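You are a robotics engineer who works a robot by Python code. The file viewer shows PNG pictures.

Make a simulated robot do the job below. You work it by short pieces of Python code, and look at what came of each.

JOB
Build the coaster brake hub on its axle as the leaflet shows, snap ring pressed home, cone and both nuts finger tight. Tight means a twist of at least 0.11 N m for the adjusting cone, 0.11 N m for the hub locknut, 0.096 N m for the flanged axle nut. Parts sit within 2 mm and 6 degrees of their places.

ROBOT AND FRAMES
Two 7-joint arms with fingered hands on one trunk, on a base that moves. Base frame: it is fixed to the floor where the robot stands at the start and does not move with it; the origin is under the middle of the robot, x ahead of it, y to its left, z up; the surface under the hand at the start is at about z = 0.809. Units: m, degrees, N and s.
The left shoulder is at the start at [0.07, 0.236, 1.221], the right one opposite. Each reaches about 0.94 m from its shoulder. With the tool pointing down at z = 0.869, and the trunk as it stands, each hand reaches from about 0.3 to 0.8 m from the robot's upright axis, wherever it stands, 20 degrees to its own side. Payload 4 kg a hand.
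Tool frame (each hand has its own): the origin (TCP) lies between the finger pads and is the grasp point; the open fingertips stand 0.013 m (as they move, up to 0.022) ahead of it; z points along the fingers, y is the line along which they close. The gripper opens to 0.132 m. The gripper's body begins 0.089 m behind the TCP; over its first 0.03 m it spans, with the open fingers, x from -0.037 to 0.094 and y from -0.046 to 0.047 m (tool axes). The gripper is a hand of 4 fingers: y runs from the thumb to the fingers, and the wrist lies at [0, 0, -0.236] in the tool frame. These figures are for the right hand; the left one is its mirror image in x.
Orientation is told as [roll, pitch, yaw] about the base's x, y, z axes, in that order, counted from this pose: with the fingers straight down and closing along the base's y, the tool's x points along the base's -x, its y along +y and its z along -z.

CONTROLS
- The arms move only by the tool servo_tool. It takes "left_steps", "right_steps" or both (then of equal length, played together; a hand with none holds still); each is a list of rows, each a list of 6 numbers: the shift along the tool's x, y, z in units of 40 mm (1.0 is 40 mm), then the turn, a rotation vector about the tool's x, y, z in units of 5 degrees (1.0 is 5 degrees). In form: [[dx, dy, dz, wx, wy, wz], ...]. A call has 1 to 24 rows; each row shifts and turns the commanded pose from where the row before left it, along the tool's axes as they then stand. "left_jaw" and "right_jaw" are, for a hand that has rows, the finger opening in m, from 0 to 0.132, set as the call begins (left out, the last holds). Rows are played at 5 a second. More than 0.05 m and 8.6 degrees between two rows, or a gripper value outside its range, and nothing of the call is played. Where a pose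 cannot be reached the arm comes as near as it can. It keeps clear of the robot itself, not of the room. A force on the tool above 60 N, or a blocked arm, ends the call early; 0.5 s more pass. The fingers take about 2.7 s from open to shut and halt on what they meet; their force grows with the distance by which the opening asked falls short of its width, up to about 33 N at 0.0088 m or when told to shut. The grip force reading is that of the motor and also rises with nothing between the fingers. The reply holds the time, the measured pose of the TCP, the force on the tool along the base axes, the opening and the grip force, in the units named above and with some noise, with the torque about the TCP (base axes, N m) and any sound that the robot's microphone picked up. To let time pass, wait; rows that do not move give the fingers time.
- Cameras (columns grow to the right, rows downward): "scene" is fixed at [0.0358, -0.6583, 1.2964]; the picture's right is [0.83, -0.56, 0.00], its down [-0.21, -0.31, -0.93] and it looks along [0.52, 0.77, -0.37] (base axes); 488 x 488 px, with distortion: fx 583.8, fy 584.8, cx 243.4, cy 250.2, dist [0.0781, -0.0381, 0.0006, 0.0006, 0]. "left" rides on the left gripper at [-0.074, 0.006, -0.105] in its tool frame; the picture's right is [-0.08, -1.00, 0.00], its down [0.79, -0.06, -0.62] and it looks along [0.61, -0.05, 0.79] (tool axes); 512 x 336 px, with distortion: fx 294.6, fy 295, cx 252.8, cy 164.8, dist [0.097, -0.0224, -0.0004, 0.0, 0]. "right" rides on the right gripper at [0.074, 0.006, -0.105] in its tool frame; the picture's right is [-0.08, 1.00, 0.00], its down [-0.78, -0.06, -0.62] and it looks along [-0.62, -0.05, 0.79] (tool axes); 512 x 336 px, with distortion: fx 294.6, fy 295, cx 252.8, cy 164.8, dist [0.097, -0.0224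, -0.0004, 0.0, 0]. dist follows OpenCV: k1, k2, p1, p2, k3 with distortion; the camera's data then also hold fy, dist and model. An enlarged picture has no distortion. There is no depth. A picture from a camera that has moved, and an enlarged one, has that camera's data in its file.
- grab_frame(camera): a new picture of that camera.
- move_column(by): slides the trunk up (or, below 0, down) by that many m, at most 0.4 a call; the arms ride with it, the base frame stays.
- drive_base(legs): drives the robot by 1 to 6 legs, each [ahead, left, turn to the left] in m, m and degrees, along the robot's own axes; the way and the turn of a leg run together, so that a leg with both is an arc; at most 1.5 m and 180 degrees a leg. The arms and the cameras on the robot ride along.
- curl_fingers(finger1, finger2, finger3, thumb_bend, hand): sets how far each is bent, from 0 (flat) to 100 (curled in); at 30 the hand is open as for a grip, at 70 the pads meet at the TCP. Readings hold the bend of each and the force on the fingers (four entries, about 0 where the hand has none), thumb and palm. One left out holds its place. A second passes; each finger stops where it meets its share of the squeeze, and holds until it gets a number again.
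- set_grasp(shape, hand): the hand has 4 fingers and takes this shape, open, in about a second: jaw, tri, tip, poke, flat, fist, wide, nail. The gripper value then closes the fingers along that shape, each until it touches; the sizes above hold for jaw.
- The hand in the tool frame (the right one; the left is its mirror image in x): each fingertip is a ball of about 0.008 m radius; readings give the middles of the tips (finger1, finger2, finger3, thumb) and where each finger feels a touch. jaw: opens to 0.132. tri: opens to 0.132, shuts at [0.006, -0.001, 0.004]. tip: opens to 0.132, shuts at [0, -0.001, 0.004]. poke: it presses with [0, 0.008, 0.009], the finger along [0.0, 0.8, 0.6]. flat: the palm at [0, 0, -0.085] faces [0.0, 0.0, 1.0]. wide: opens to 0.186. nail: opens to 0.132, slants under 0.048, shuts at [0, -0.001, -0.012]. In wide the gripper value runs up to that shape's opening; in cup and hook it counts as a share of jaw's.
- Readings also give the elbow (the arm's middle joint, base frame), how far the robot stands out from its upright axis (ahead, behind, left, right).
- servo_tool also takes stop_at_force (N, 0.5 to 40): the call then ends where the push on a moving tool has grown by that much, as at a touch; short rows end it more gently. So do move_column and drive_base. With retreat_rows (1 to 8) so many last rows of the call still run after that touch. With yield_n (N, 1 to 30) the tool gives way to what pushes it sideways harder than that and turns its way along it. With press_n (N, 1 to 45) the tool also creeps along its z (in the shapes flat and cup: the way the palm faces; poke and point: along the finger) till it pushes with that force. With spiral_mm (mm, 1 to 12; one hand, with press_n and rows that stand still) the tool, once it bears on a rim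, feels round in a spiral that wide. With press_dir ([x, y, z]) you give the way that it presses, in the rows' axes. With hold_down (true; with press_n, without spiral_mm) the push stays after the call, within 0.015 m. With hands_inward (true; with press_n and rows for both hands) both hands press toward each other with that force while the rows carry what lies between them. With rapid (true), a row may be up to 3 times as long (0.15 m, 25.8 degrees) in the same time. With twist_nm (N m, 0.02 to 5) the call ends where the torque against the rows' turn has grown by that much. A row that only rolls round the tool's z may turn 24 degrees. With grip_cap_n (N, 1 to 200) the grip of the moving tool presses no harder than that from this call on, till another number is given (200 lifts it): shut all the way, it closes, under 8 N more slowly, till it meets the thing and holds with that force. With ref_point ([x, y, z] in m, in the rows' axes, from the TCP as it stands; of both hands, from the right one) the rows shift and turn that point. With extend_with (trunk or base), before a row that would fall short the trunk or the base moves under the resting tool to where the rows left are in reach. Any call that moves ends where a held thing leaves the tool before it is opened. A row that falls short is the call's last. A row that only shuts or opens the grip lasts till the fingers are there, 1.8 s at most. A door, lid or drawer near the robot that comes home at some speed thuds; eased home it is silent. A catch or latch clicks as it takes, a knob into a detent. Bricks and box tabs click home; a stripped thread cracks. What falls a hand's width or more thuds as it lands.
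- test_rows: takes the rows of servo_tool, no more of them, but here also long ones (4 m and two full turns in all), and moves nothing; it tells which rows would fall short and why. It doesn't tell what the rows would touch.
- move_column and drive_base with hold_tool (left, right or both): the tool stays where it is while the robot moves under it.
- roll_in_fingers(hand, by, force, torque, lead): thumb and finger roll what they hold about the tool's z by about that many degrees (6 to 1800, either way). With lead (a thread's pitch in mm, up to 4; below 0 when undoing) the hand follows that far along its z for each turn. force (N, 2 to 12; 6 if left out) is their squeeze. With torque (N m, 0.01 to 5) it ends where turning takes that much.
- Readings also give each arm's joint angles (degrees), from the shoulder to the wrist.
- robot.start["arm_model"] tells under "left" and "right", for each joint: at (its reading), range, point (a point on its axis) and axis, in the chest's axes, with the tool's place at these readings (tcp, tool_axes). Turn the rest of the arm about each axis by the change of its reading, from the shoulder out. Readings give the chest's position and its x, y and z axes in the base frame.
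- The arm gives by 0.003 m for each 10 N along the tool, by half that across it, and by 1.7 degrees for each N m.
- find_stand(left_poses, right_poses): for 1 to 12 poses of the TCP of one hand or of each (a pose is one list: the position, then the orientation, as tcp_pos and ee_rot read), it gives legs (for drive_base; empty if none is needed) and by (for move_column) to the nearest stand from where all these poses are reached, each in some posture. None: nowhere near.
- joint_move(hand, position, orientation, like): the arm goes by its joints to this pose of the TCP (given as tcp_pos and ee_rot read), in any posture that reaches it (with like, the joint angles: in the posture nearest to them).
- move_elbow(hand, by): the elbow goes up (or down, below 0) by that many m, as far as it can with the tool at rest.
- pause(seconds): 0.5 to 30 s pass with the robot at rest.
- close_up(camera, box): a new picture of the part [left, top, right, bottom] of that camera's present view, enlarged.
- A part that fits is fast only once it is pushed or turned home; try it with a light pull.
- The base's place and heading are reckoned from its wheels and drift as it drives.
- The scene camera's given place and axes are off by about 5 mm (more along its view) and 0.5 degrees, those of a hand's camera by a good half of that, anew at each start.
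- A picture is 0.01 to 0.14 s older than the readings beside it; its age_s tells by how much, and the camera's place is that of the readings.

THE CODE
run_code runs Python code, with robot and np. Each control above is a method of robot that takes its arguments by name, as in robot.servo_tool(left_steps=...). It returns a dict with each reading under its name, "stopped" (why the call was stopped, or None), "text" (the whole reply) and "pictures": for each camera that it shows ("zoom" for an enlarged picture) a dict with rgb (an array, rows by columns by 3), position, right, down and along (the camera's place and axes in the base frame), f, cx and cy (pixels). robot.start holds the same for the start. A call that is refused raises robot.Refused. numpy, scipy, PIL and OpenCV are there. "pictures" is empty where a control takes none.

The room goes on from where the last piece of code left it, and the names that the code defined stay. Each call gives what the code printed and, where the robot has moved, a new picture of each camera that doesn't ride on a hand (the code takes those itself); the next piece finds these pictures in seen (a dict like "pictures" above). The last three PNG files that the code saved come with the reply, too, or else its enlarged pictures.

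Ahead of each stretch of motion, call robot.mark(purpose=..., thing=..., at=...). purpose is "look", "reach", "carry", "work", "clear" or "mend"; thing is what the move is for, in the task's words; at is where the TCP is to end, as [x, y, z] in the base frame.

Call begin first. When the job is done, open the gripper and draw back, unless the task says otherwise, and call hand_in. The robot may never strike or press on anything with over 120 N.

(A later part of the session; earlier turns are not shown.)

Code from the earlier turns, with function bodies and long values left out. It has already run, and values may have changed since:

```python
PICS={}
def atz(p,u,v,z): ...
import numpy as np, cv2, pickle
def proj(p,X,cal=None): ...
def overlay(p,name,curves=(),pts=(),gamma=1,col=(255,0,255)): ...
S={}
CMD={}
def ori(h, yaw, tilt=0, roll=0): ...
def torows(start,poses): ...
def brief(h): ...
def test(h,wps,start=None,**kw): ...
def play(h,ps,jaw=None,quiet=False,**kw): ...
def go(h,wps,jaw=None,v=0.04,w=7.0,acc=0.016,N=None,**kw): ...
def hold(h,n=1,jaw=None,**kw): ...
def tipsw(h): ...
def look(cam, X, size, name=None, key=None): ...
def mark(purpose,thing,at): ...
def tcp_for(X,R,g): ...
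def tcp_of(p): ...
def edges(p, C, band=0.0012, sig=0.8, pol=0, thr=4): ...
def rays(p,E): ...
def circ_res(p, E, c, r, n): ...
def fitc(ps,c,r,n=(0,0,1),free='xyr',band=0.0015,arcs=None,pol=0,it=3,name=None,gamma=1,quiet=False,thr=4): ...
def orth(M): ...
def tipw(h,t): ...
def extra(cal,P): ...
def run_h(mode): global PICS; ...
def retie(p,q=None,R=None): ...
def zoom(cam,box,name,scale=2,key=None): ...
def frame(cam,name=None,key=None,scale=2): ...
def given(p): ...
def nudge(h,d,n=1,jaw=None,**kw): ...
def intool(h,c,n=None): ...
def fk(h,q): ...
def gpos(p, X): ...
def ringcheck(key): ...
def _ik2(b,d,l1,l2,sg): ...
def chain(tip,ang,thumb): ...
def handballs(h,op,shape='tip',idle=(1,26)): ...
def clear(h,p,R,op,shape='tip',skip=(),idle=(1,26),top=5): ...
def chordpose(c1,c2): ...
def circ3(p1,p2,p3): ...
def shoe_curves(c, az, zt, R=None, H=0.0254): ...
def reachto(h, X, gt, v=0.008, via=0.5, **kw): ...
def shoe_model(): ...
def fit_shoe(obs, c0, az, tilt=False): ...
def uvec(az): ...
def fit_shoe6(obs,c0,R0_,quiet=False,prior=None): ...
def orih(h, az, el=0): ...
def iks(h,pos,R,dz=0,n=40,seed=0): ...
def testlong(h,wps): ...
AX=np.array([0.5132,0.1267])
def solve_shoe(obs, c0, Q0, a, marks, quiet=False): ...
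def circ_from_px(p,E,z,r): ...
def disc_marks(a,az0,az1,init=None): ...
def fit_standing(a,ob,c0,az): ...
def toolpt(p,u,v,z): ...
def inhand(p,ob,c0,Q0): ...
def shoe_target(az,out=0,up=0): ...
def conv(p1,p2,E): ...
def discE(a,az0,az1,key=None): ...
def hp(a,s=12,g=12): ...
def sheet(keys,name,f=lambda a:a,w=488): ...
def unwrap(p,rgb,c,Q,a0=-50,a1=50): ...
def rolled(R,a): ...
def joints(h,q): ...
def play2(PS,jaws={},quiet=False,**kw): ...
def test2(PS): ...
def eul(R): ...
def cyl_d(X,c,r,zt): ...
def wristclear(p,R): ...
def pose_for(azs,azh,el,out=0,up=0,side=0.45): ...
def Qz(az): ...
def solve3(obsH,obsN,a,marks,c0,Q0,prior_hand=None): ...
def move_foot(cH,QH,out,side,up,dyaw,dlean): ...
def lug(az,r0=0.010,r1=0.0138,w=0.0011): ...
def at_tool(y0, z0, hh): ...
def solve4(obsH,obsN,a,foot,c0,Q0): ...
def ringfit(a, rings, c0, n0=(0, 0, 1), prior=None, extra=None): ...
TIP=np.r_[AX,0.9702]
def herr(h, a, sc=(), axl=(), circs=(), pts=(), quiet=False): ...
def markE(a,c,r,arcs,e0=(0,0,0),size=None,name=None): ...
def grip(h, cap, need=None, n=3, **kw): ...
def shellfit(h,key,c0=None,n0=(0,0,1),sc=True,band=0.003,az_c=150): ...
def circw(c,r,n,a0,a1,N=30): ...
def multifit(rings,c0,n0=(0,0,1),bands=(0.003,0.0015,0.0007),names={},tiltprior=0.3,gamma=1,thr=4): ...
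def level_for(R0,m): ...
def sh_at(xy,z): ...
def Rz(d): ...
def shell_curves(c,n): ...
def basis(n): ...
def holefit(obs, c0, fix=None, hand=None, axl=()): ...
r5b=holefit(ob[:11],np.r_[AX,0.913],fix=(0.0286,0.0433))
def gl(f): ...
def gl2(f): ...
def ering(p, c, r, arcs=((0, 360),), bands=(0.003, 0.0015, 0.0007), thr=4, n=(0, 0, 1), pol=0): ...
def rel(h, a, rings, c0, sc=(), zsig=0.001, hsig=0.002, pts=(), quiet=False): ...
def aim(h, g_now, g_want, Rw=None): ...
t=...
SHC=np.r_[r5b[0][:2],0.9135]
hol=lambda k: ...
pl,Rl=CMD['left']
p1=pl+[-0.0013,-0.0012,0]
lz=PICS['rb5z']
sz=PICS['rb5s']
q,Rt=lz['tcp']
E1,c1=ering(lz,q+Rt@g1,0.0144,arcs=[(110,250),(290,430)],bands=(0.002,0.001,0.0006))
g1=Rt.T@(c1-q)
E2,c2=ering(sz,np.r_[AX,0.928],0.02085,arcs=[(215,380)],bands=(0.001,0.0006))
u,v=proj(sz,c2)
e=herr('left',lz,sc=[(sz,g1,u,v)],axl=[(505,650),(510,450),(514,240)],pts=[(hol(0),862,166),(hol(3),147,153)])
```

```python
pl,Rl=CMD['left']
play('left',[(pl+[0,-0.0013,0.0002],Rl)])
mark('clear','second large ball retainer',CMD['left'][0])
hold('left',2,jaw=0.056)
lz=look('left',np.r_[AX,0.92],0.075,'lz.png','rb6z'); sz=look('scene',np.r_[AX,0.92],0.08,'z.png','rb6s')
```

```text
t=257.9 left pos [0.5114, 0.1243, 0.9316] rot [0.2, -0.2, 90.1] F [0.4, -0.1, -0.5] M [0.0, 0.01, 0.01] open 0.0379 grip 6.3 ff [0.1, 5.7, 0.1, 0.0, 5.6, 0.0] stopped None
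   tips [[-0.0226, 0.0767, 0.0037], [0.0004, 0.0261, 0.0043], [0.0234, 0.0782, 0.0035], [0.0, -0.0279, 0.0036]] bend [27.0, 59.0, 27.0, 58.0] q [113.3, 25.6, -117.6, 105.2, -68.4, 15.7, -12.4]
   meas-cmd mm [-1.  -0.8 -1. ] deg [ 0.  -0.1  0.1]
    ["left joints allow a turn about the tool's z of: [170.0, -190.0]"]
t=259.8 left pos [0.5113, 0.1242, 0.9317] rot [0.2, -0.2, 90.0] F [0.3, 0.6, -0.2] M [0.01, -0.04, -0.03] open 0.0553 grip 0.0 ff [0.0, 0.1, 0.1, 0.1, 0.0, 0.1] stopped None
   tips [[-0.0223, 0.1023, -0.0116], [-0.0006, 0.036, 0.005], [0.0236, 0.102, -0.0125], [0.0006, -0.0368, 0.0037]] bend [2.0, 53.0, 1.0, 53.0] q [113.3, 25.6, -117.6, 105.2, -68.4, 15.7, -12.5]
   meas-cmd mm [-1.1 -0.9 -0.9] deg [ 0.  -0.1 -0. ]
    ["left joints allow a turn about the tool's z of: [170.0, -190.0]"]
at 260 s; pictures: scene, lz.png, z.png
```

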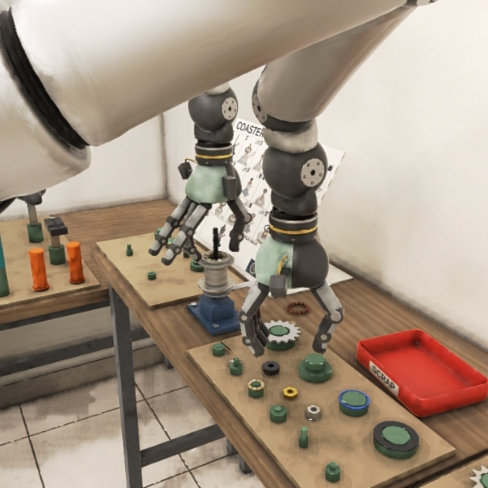

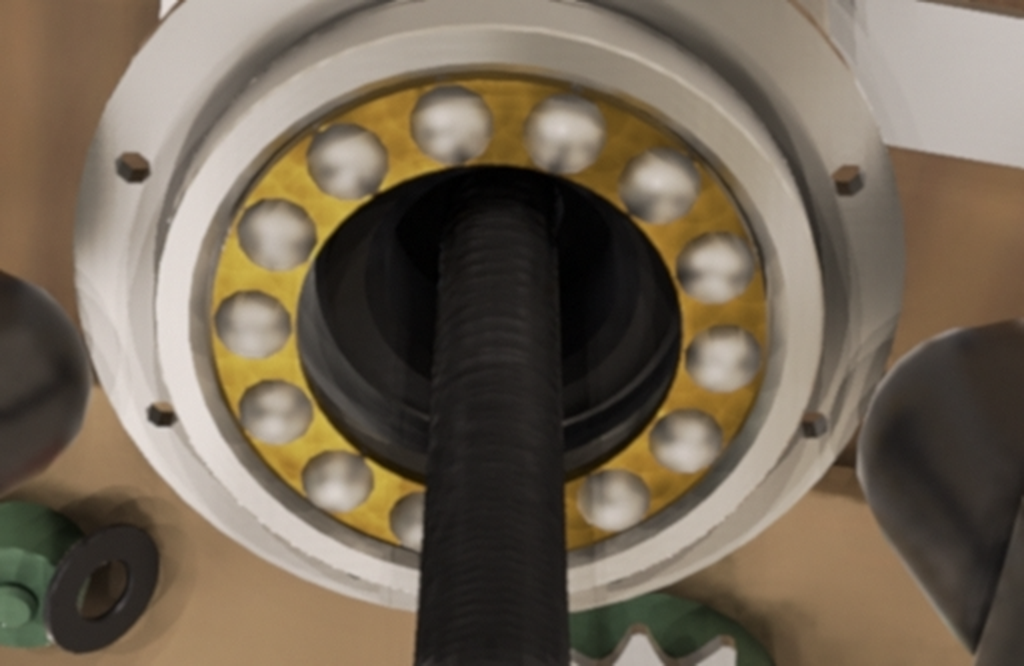

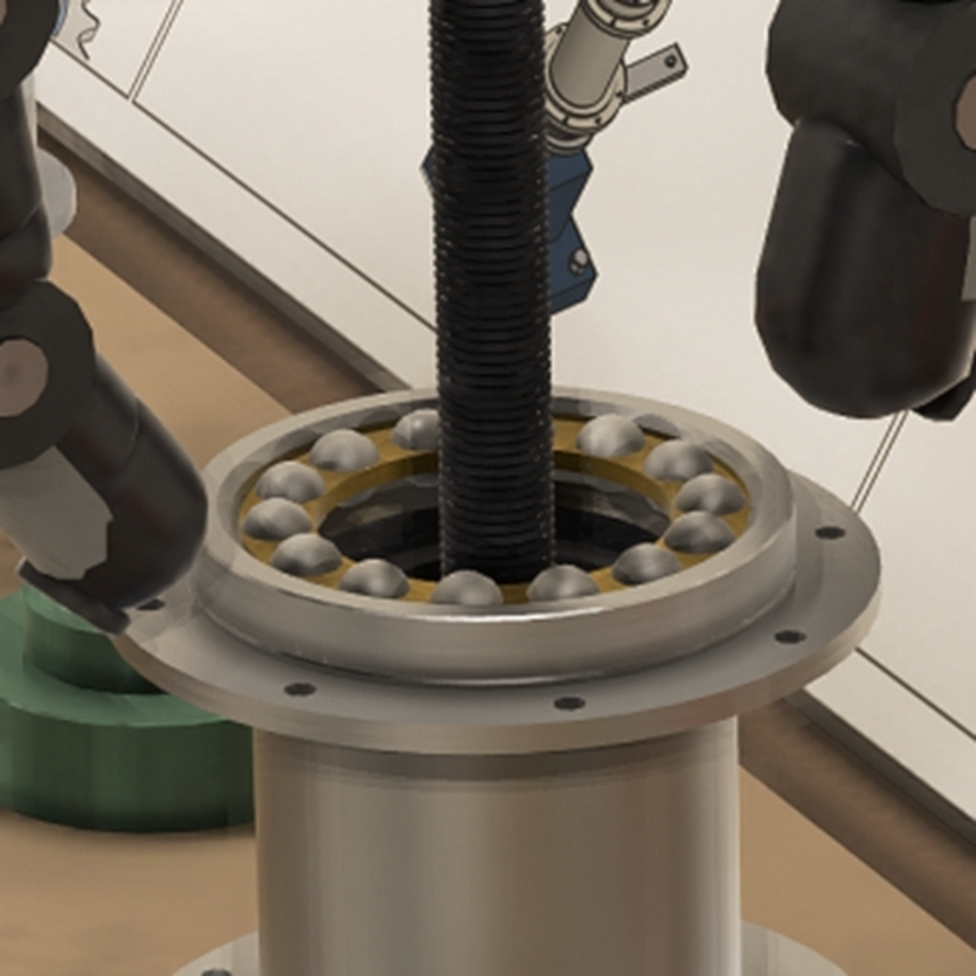

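```python
DR=np.array([0.594,0.385,0.858]); RD=ori('left',83); pl,Rl=CMD['left']
mark('reach','driver',DR+[0,0,0.001])
W=[(pl+[0,0,0.018],Rl,0.01),(np.array([0.53,0.21,0.952]),ori('left',88),0.04),(DR+[-0.002,-0.012,0.04],RD,0.015),(DR+[0,0,0.024],RD)]
go('left',W,jaw=0.048)
lz=look('left',DR-[0,0,0.008],0.075,'lz.png','dr1z'); sz=look('scene',DR-[0,0,0.005],0.10,'z.png','dr1s'); frame('scene','s.png')
```

```text
t=262.8 left pos [0.5936, 0.3873, 0.8823] rot [-0.1, -0.1, 82.7] F [-0.1, 0.2, 0.6] M [0.03, 0.0, -0.01] open 0.0488 grip 0.1 ff [0.0, 0.0, 0.1, 0.1, 0.1, 0.0] stopped None
   tips [[-0.023, 0.099, -0.0088], [0.0, 0.032, 0.0048], [0.0236, 0.102, -0.0125], [-0.0003, -0.0343, 0.0033]] bend [4.0, 56.0, 1.0, 55.0] q [107.7, 45.0, -127.0, 79.8, -67.8, 16.1, -63.3]
   meas-cmd mm [-0.4  2.3  0.3] deg [ 0.09 -0.11 -0.3 ]
    ["left joints allow a turn about the tool's z of: [110.0, -240.0]"]
at 263 s; pictures: scene, lz.png, z.png, s.png
```

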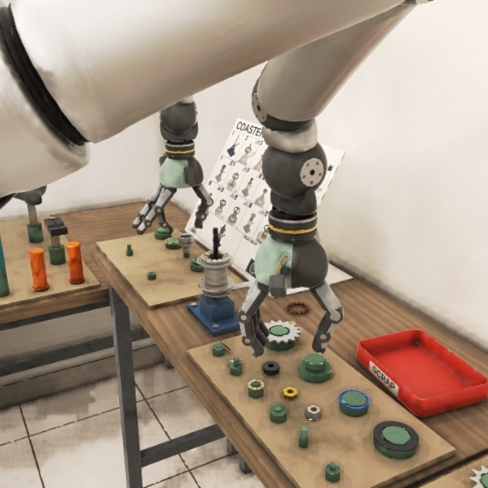

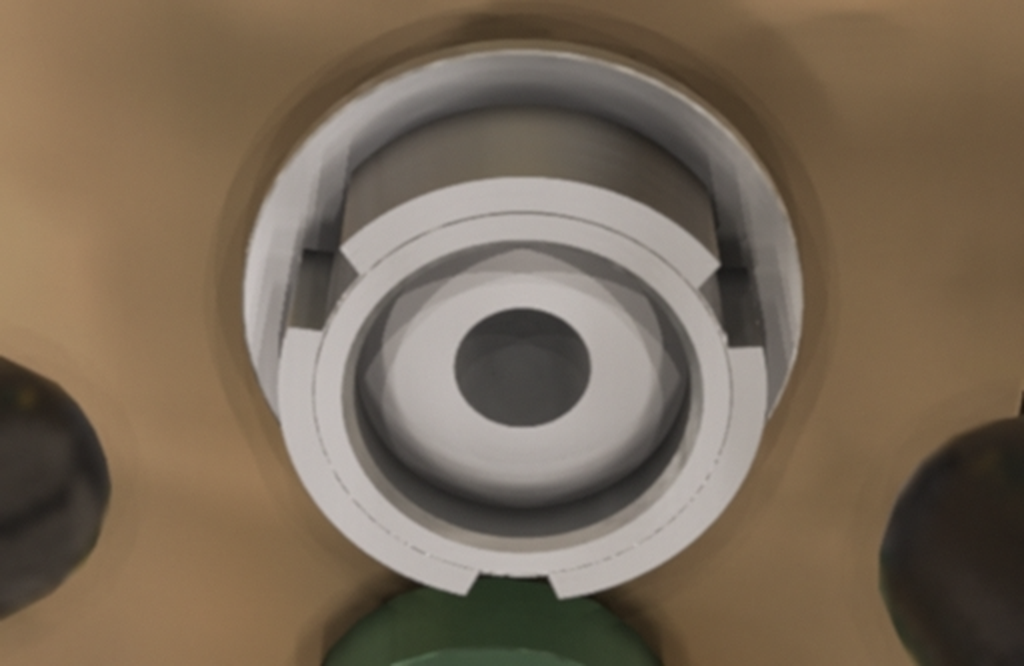

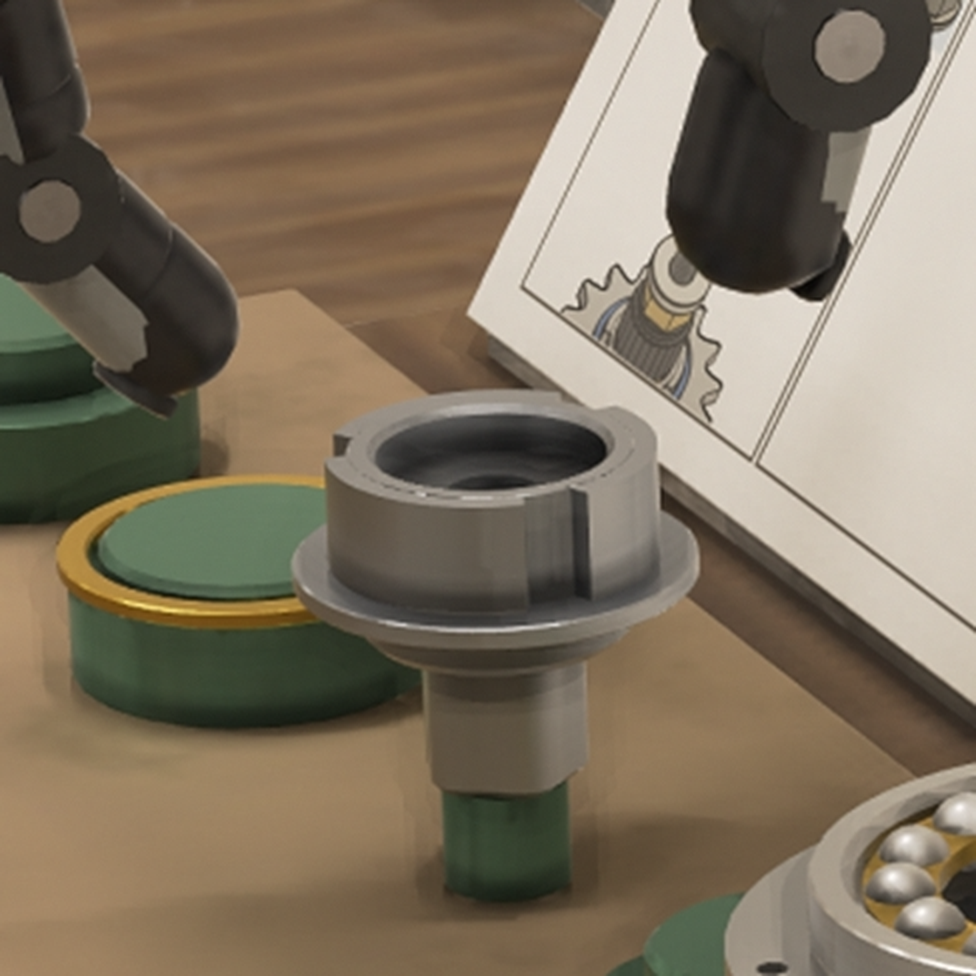

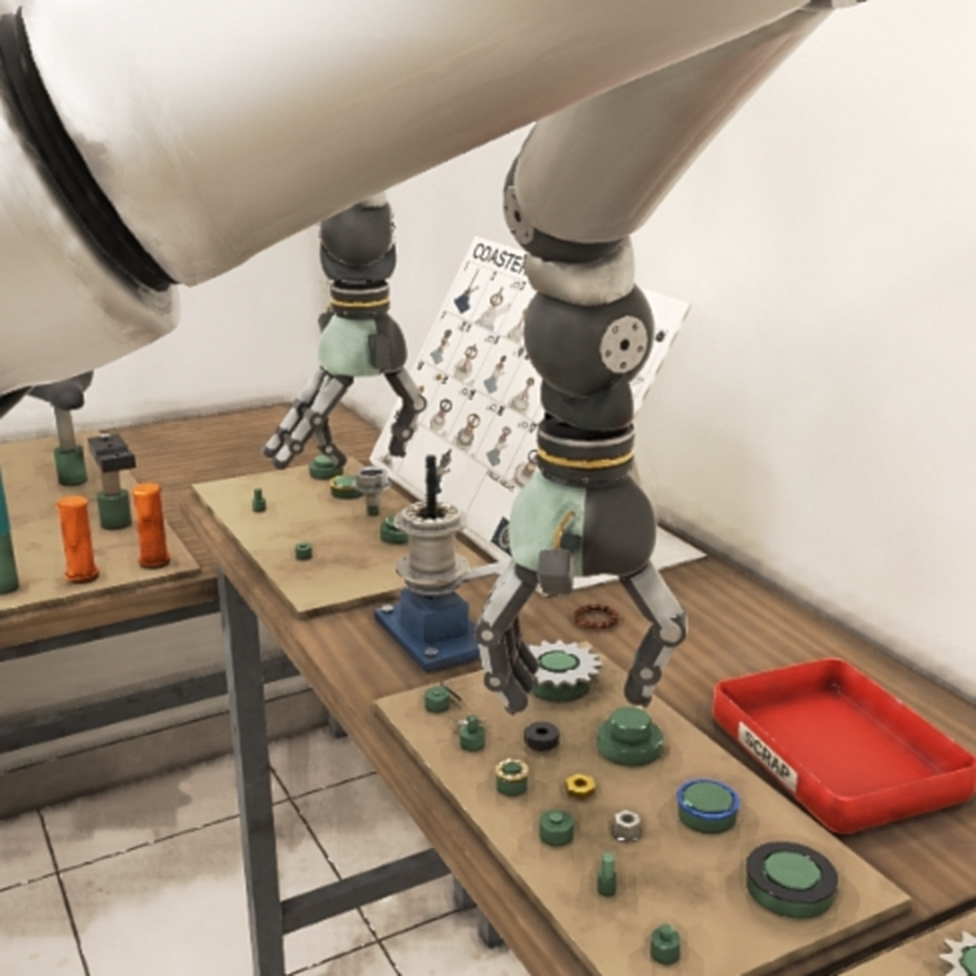

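```python
lz=PICS['dr1z']; sz=PICS['dr1s']; ft=np.array(S['left_fingertips']); q,Rt=lz['tcp']
c0=atz(lz,522,388,0.858); print(c0)
E1,c1=ering(lz,c0,0.0171,arcs=[(40,125),(160,245),(280,365)],bands=(0.001,0.0006)); print(c1,len(E1))
c2=atz(sz,492,449,0.858); print(c2)
E2,c2=ering(sz,c2,0.0171,arcs=[(40,125),(160,245),(280,365)],bands=(0.001,0.0006)); print(c2,len(E2))
overlay(lz,'o1.png',[circw(c1,0.0171,(0,0,1),0,360,72),circw(c1-[0,0,0.012],0.02115,(0,0,1),0,360,72),circw(c1-[0,0,0.006],0.005,(0,0,1),0,360,36)])
overlay(sz,'o2.png',[circw(c2,0.0171,(0,0,1),0,360,72),circw(c2-[0,0,0.012],0.02115,(0,0,1),0,360,72),circw(c2-[0,0,0.0355],0.0068,(0,0,1),0,360,36)]+[circw(q+Rt@ft[i],r,sz['along'],0,360,36) for i,r in ((1,0.008),(3,0.0095))])
```

```text
[0.5948 0.3847 0.858 ]
[0.5948 0.3841 0.8592] 89
[0.5943 0.3847 0.858 ]
[0.5908 0.3785 0.8609] 82
at 263 s; pictures: o1.png, o2.png
```

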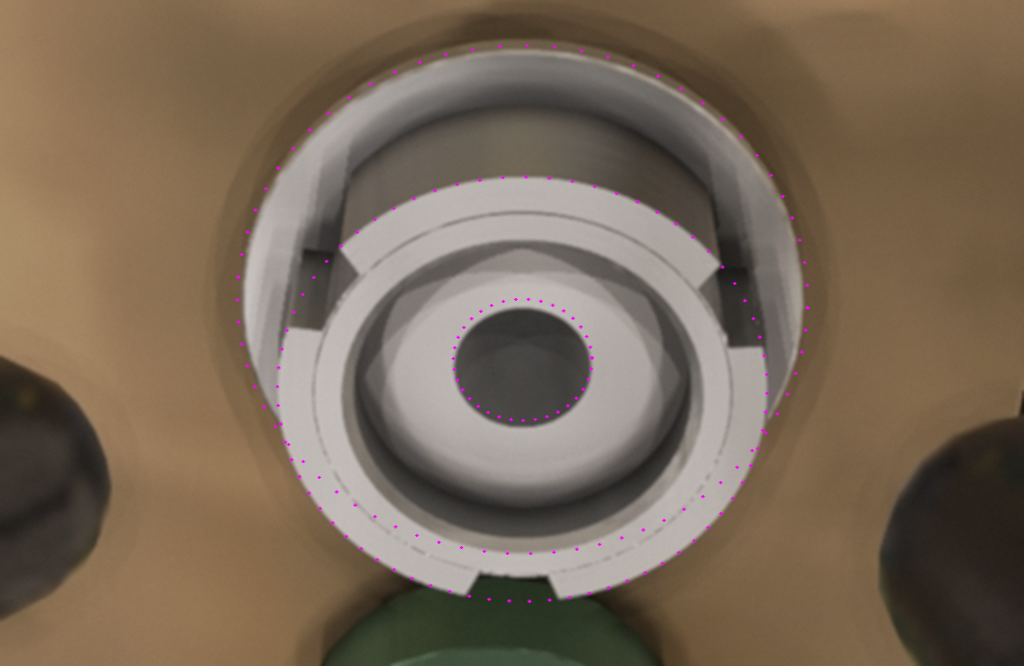

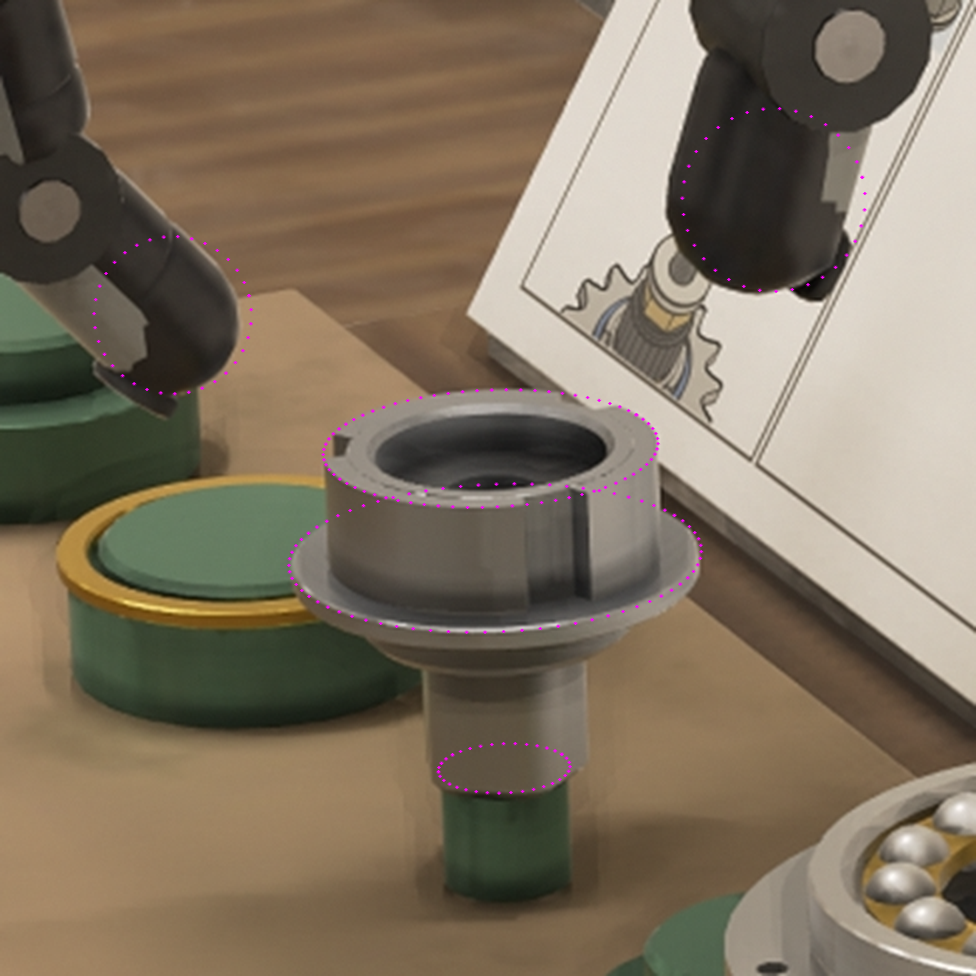

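```python
c,e,g=rel('left',lz,[(lz,E1,0.0172,0),(sz,E2,0.0172,0)],DR,sc=[(sz,ft[3],758,202),(sz,ft[1],160,316)])
gD=np.array([0,0,0.0008]); pg=aim('left',g,gD); pl,Rl=CMD['left']; print(pg-pl)
go('left',[(np.r_[pg[:2],pg[2]+0.012],Rl,0.004),(pg,Rl)],v=0.008)
lz=look('left',c-[0,0,0.004],0.075,'lz.png','dr2z'); sz=look('scene',c-[0,0,0.005],0.10,'z.png','dr2s')
q,Rt=lz['tcp']; E1,c1=ering(lz,q+Rt@gD,0.0172,arcs=[(40,125),(160,245),(280,365)],bands=(0.002,0.001,0.0006)); print(Rt.T@(c1-q)*1000)
```

```text
part [0.5941 0.3846 0.8583] hand err [-0.7  0.9 -0.2] in tool [ 3.4 -1.5 23.8] chi 5.3
[ 0.0011 -0.0036 -0.023 ]
t=264.5 left pos [0.5956, 0.3798, 0.859] rot [-0.2, -0.1, 82.7] F [1.0, 0.2, -0.4] M [0.04, -0.01, 0.01] open 0.0488 grip 0.1 ff [0.0, 0.0, 0.1, 0.1, 0.1, 0.0] stopped None
   tips [[-0.023, 0.099, -0.0088], [0.0, 0.032, 0.0048], [0.0236, 0.102, -0.0125], [-0.0003, -0.0343, 0.0033]] bend [4.0, 56.0, 1.0, 55.0] q [104.9, 44.1, -126.7, 79.1, -65.7, 14.9, -62.5]
   meas-cmd mm [ 0.5 -1.6  0. ] deg [ 0.07 -0.21 -0.3 ]
    ["left joints allow a turn about the tool's z of: [110.0, -240.0]"]
[-2.3109  0.6451  1.5508]
at 265 s; pictures: scene, lz.png, z.png
```

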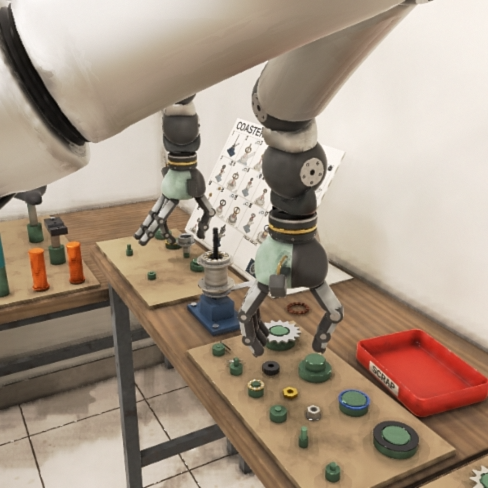

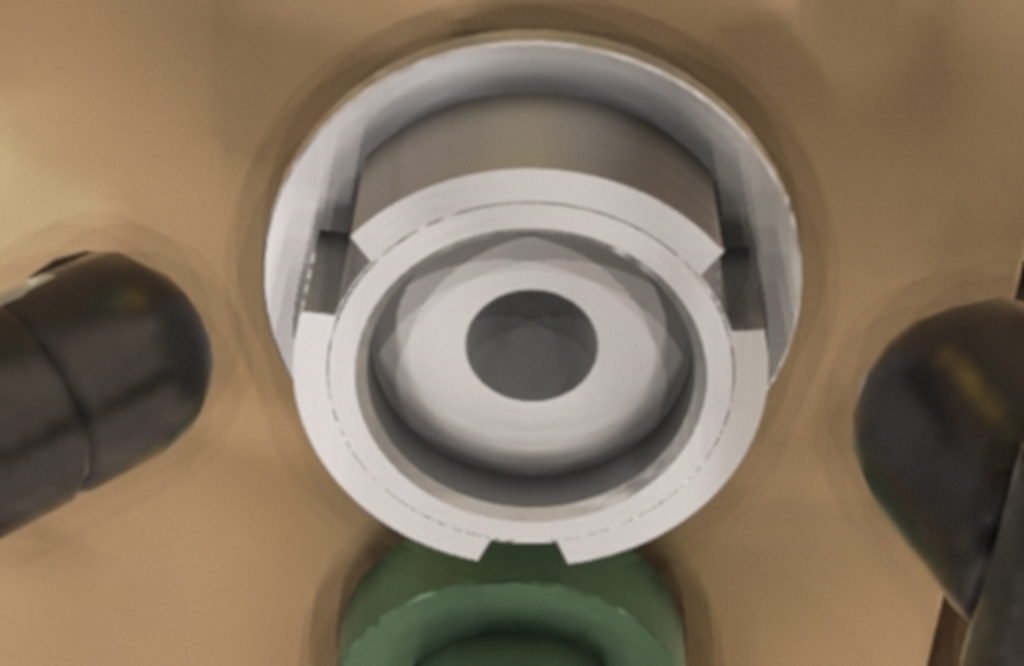

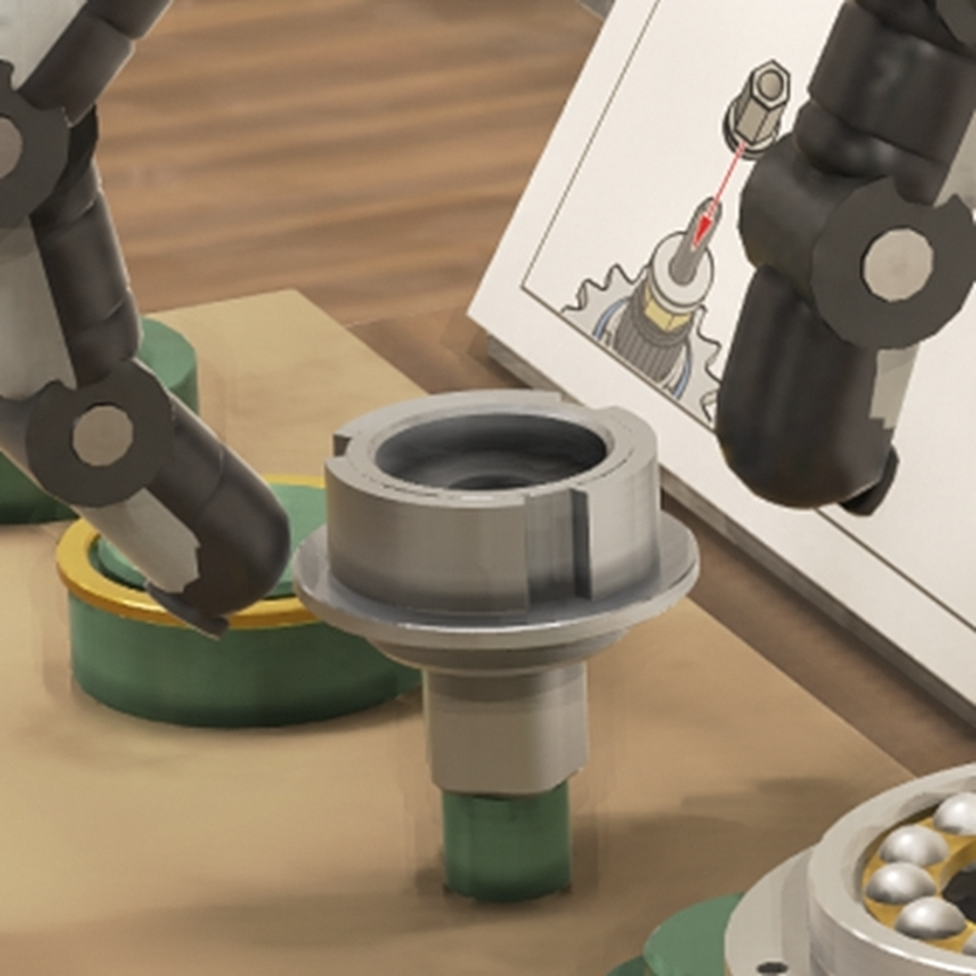

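```python
pl,Rl=CMD['left']; p1=pl+Rl@np.array([-0.0016,0.0003,0.0006])
play('left',[(p1,Rl)],jaw=0.042)
lz=look('left',c-[0,0,0.004],0.075,None,'dr3z')
q,Rt=lz['tcp']; E1,c1=ering(lz,q+Rt@gD,0.0172,arcs=[(40,125),(160,245),(280,365)],bands=(0.002,0.001,0.0006)); gg=Rt.T@(c1-q); print(gg*1000)
if abs(gg[0])<0.001:
    ok=grip('left',9); print(ok)
    lz=look('left',c-[0,0,0.004],0.075,'lz.png','dr4z'); sz=look('scene',c-[0,0,0.005],0.10,'z.png','dr4s')
```

```text
t=265.2 left pos [0.5945, 0.3829, 0.8582] rot [-0.1, -0.1, 82.7] F [-0.1, 0.2, -0.5] M [0.01, 0.0, 0.0] open 0.0446 grip 0.8 ff [0.0, 0.1, 0.0, 0.0, 0.0, 0.0] stopped None
   tips [[-0.0232, 0.1014, -0.0118], [0.0006, 0.0295, 0.005], [0.0236, 0.102, -0.0125], [0.0, -0.0319, 0.0022]] bend [2.0, 57.0, 1.0, 56.0] q [104.9, 44.3, -126.8, 79.1, -65.7, 14.9, -62.6]
   meas-cmd mm [-0.5 -0.2 -0.2] deg [ 0.09 -0.11 -0.3 ]
    ["left joints allow a turn about the tool's z of: [110.0, -240.0]"]
[-0.7487 -0.1709  1.2713]
t=267.1 left pos [0.5943, 0.3828, 0.8579] rot [-0.1, -0.1, 82.7] F [0.1, -0.2, -0.4] M [0.01, 0.06, 0.0] open 0.0307 grip 9.3 ff [0.0, 7.7, 0.1, 0.0, 7.3, 0.0] stopped None
   tips [[-0.023, 0.0859, -0.0009], [-0.0008, 0.0218, 0.0047], [0.0224, 0.0886, -0.0007], [0.0004, -0.0249, 0.0033]] bend [18.0, 62.0, 16.0, 60.0] q [104.9, 44.3, -126.8, 79.1, -65.7, 14.9, -62.6]
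   meas-cmd mm [-0.7 -0.3 -0.5] deg [ 0.09 -0.11 -0.3 ]
    ["left joints allow a turn about the tool's z of: [110.0, -240.0]"]
touch [None, [-0.0001, 0.0158, 0.0047], None, [0.0003, -0.0179, 0.0032]]
True
at 267 s; pictures: scene, lz.png, z.png
```

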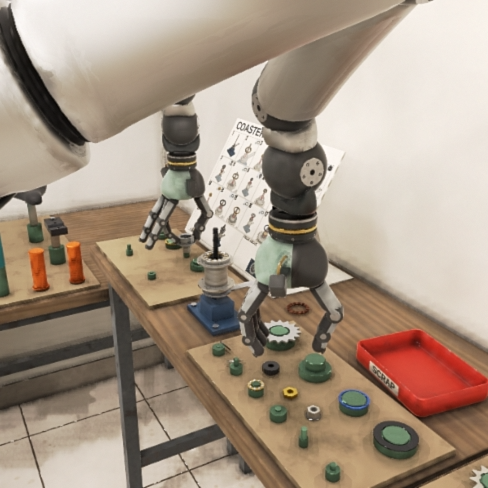

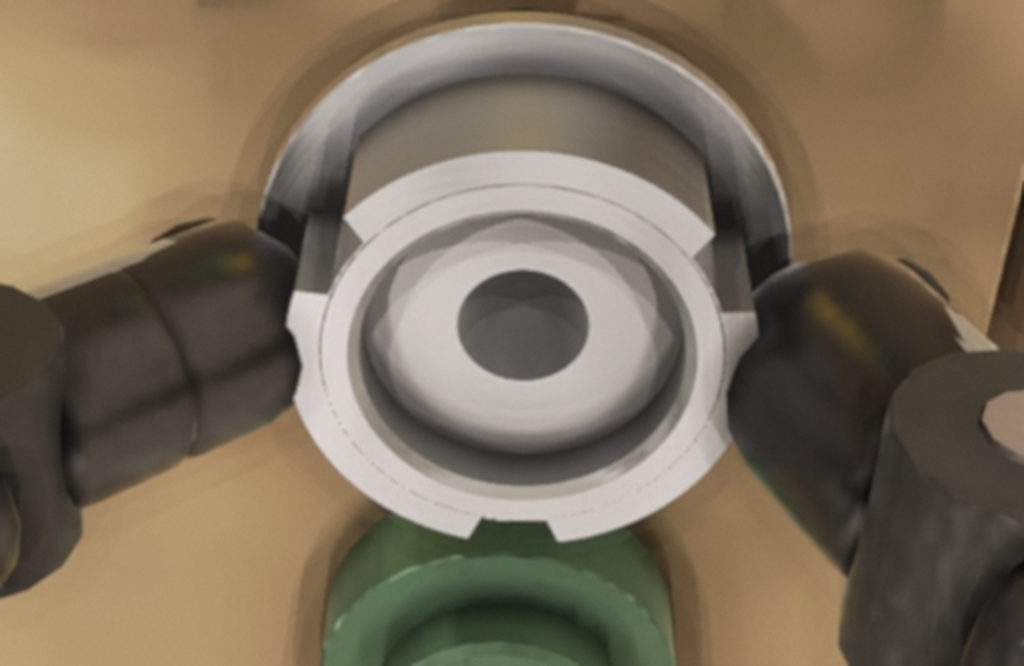

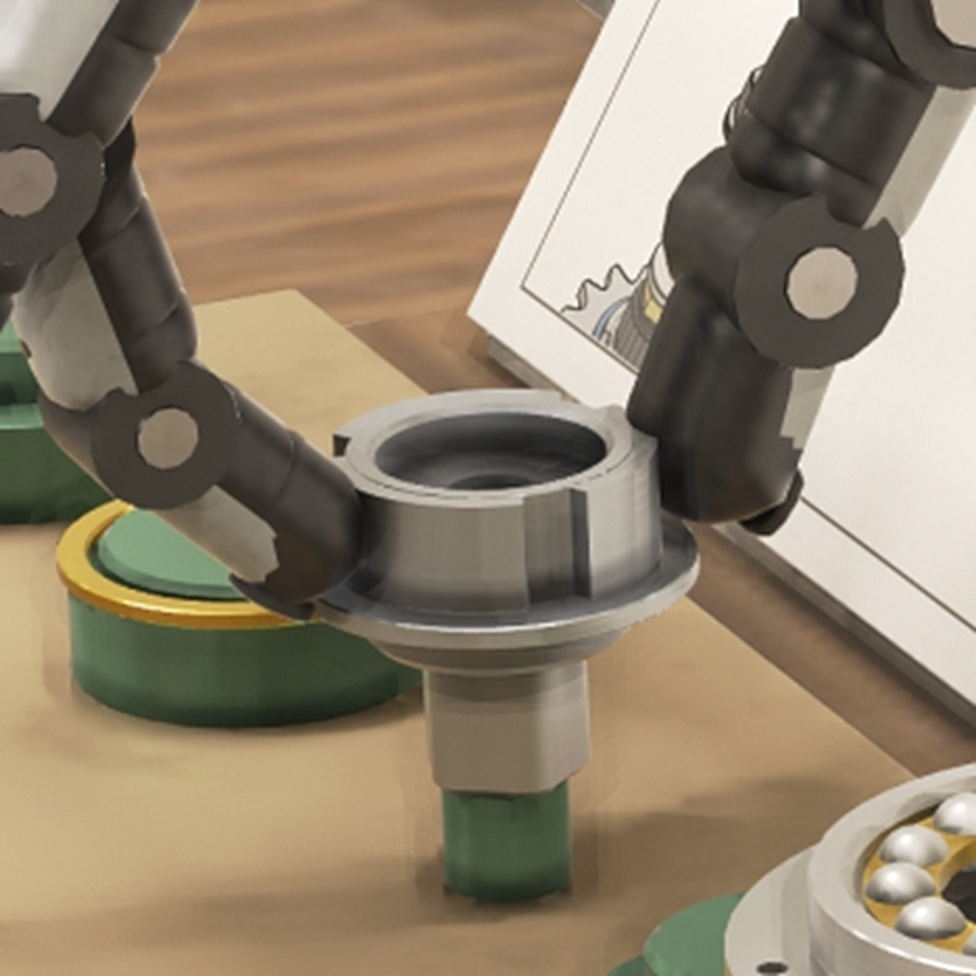

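```python
pl,Rl=CMD['left']; gD=np.array([-0.0005,-0.001,0.0008]); LD=0.0358
at=lambda z:tcp_for(np.r_[AX,z],RD,gD)
mark('carry','driver',at(0.934))
W=[(pl+[0,0,0.035],Rl,0.012),(np.array([0.57,0.31,0.96]),RD,0.05),(np.array([0.522,0.165,1.022]),RD,0.03),(at(1.020),RD,0.005),(at(TIP+LD+0.006),RD)]
t=test('left',W)
if 'every row' in t['text']:
    go('left',W,acc=0.012)
    lz=look('left',np.r_[AX,0.992],0.09,'lz.png','dr5z'); sz=look('scene',np.r_[AX,0.99],0.08,'z.png','dr5s')
```

```text
Traceback (most recent call last):
  File "code213", line 4, in <module>
    W=[(pl+[0,0,0.035],Rl,0.012),(np.array([0.57,0.31,0.96]),RD,0.05),(np.array([0.522,0.165,1.022]),RD,0.03),(at(1.020),RD,0.005),(at(TIP+LD+0.006),RD)]
                                                                                                                                    ~~^^^^^^^^^^^^^^
  File "code213", line 2, in <lambda>
    at=lambda z:tcp_for(np.r_[AX,z],RD,gD)
                ~~~~~~~^^^^^^^^^^^^^^^^^^^
  File "code16", line 4, in tcp_for
    def tcp_for(X,R,g): return np.array(X)-R@np.array(g)
                               ~~~~~~~~~~~^~~~~~~~~~~~~~
ValueError: operands could not be broadcast together with shapes (5,) (3,)
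at 267 s; pictures: none, as the robot has not moved
```

```python
print(TIP); ZT=0.9702
W=[(pl+[0,0,0.035],Rl,0.012),(np.array([0.57,0.31,0.96]),RD,0.05),(np.array([0.522,0.165,1.022]),RD,0.03),(at(1.020),RD,0.005),(at(ZT+LD+0.006),RD)]
t=test('left',W)
if 'every row' in t['text']:
    go('left',W,acc=0.012)
    lz=look('left',np.r_[AX,0.992],0.09,'lz.png','dr5z'); sz=look('scene',np.r_[AX,0.99],0.08,'z.png','dr5s')
```

```text
[0.5132 0.1267 0.9702]
every row is in reach
left fingertips at the last pose, as now bent (base frame): [[0.428, 0.16, 1.012], [0.489, 0.129, 1.007], [0.42, 0.115, 1.013], [0.535, 0.123, 1.009]]
t=270.3 left pos [0.5105, 0.1261, 1.0118] rot [0.1, 0.1, 82.9] F [0.8, 0.2, -1.3] M [0.02, 0.0, -0.02] open 0.0303 grip 8.9 ff [0.0, 7.5, 0.0, 0.0, 7.5, 0.0] stopped None
   tips [[-0.0226, 0.0764, 0.0038], [-0.0008, 0.0218, 0.0047], [0.023, 0.0864, 0.0003], [0.0004, -0.0249, 0.0033]] bend [27.0, 62.0, 17.0, 60.0] q [124.2, 25.7, -117.7, 106.2, -70.2, 25.9, -19.7]
   meas-cmd mm [-1.6 -0.2 -1. ] deg [-0.09  0.11 -0.1 ]
    ["left joints allow a turn about the tool's z of: [160.0, -190.0]"]
at 270 s; pictures: scene, lz.png, z.png
```

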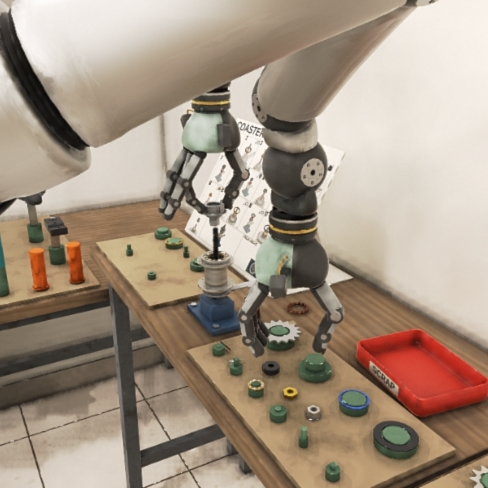

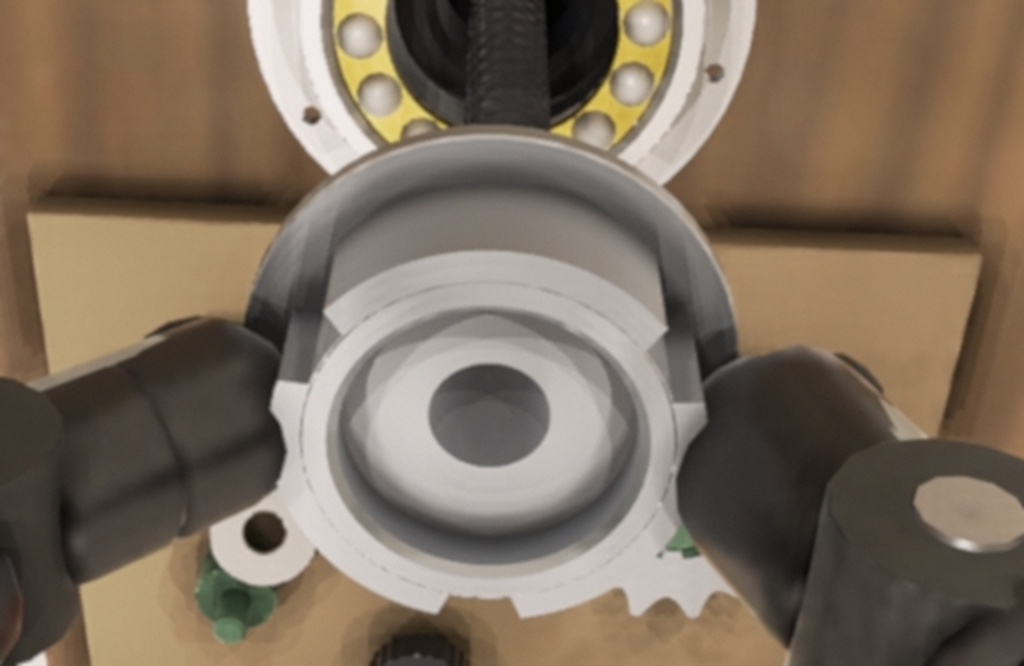

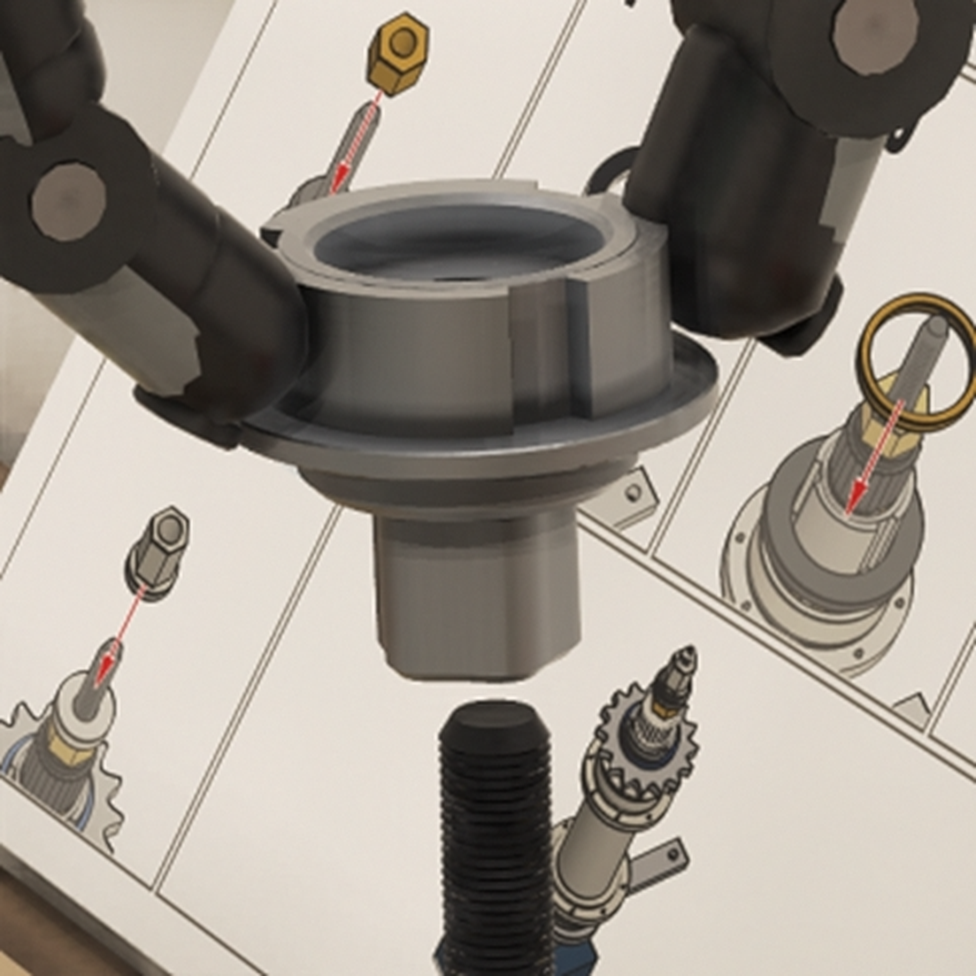

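```python
lz=PICS['dr5z']; sz=PICS['dr5s']; q,Rt=lz['tcp']
arcs=[(40,125),(185,245),(280,340)]
E1,c1=ering(lz,q+Rt@gD,0.0172,arcs=arcs,bands=(0.002,0.001,0.0006)); g1=Rt.T@(c1-q); print(g1*1000)
E2,c2=ering(sz,atz(sz,461,238,c1[2]),0.0172,arcs=[(40,125),(200,245),(280,340)],bands=(0.001,0.0006)); u,v=proj(sz,c2); print(u,v)
print([proj(lz,hol(k)).round() for k in range(8)])
e=herr('left',lz,sc=[(sz,g1,u,v)],axl=[(508,115),(508,10)],pts=[(hol(7),715,72),(hol(4),311,115)])
c,n=multifit([(lz,0.0172,0,arcs),(lz,0.0209,0.012,[(20,150)]),(lz,0.005,0.005,[(0,360)]),(sz,0.0172,0,[(40,125),(200,245),(280,340)]),(sz,0.0209,0.012,[(215,345)])],c1+e,bands=(0.0007,0.0005),names={'o1.png':lz,'o2.png':sz})
print('top',(c-TIP)*1000,'bottom',(c-n*LD-TIP)*1000, proj(sz,c-n*LD),proj(sz,TIP))
```

```text
[-1.7715 -0.5063 -0.1288]
463.1734627399718 237.48832355338175
[array([ 717., -104.]), array([ 579., -228.]), array([ 390., -207.]), array([284., -58.]), array([315., 111.]), array([448., 208.]), array([609., 193.]), array([721.,  71.])]
hand err [ 0.6  0.2 -0.1] res [-0.12 -0.01 -0.08 -0.07] 0.23
centre [0.5116 0.128  1.0119] n [-0.006  0.022  1.   ] tilt 1.3 pts [68, 23, 30, 85, 29] med 0.09
top [-1.5763  1.2646 41.6698] bottom [-1.3684  0.4658  5.8793] [475.5009 650.1414] [493.8785 715.0004]
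at 270 s; pictures: o1.png, o2.png
```

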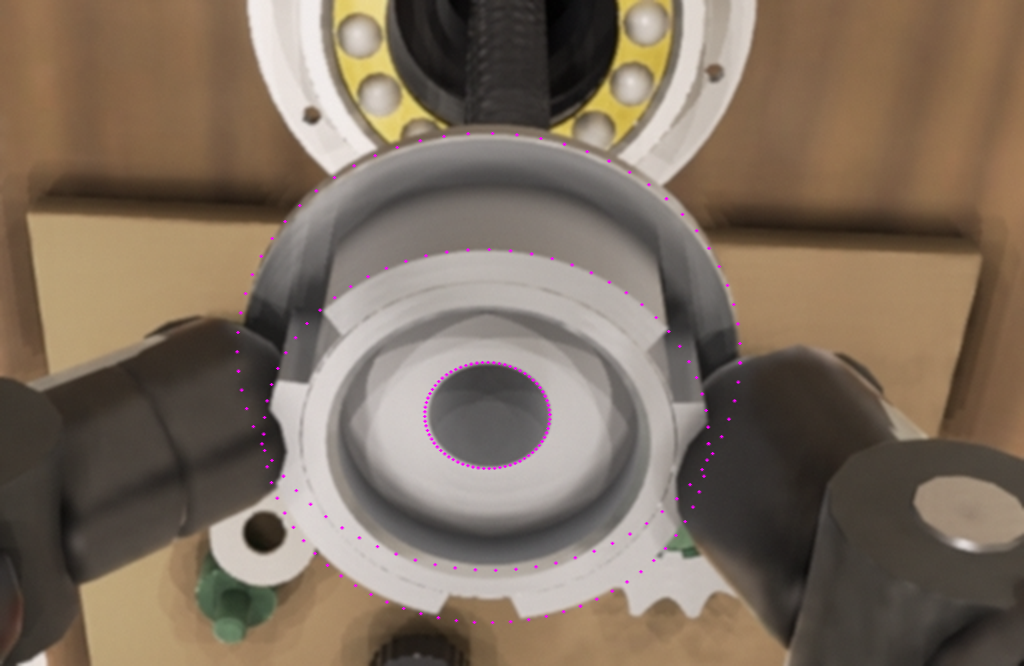

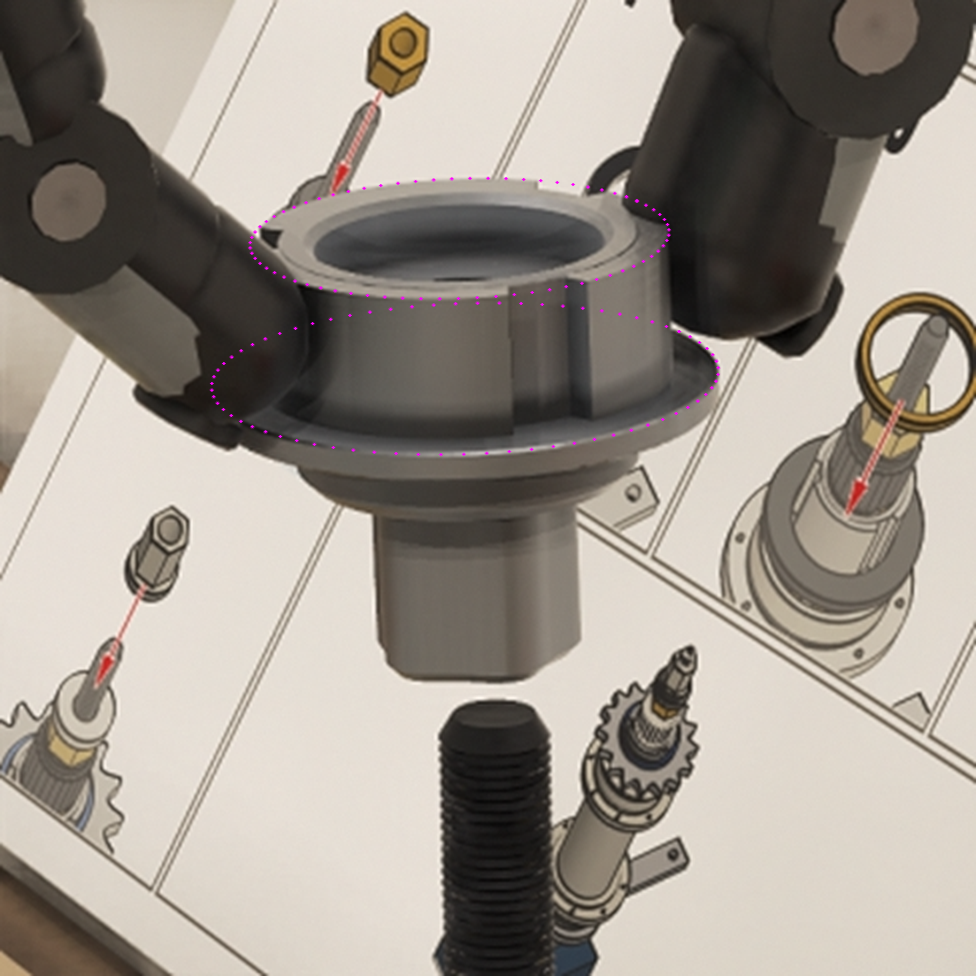

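```python
pl,Rl=CMD['left']; p1=pl+[0.0010,-0.0005,0]
play('left',[(p1-[0,0,d],Rl) for d in (0.001,0.003,0.005,0.007,0.009,0.012,0.015)],stop_at_force=2.0)
lz=look('left',np.r_[AX,0.985],0.09,'lz.png','dr6z'); sz=look('scene',np.r_[AX,0.98],0.08,'z.png','dr6s')
```

```text
t=272.1 left pos [0.5117, 0.1251, 0.9965] rot [0.1, 0.1, 82.8] F [0.2, 0.4, -1.2] M [0.01, 0.0, 0.0] open 0.0303 grip 8.8 ff [0.0, 7.4, 0.0, 0.0, 7.5, 0.0] stopped None
   tips [[-0.0226, 0.0764, 0.0038], [-0.0008, 0.0218, 0.0047], [0.023, 0.0864, 0.0003], [0.0004, -0.0249, 0.0033]] bend [27.0, 62.0, 17.0, 60.0] q [122.4, 25.5, -118.1, 106.2, -69.2, 24.0, -19.3]
   meas-cmd mm [-1.4 -0.7 -1.3] deg [-0.09  0.11 -0.2 ]
    ["left joints allow a turn about the tool's z of: [160.0, -190.0]"]
at 272 s; pictures: scene, lz.png, z.png
```

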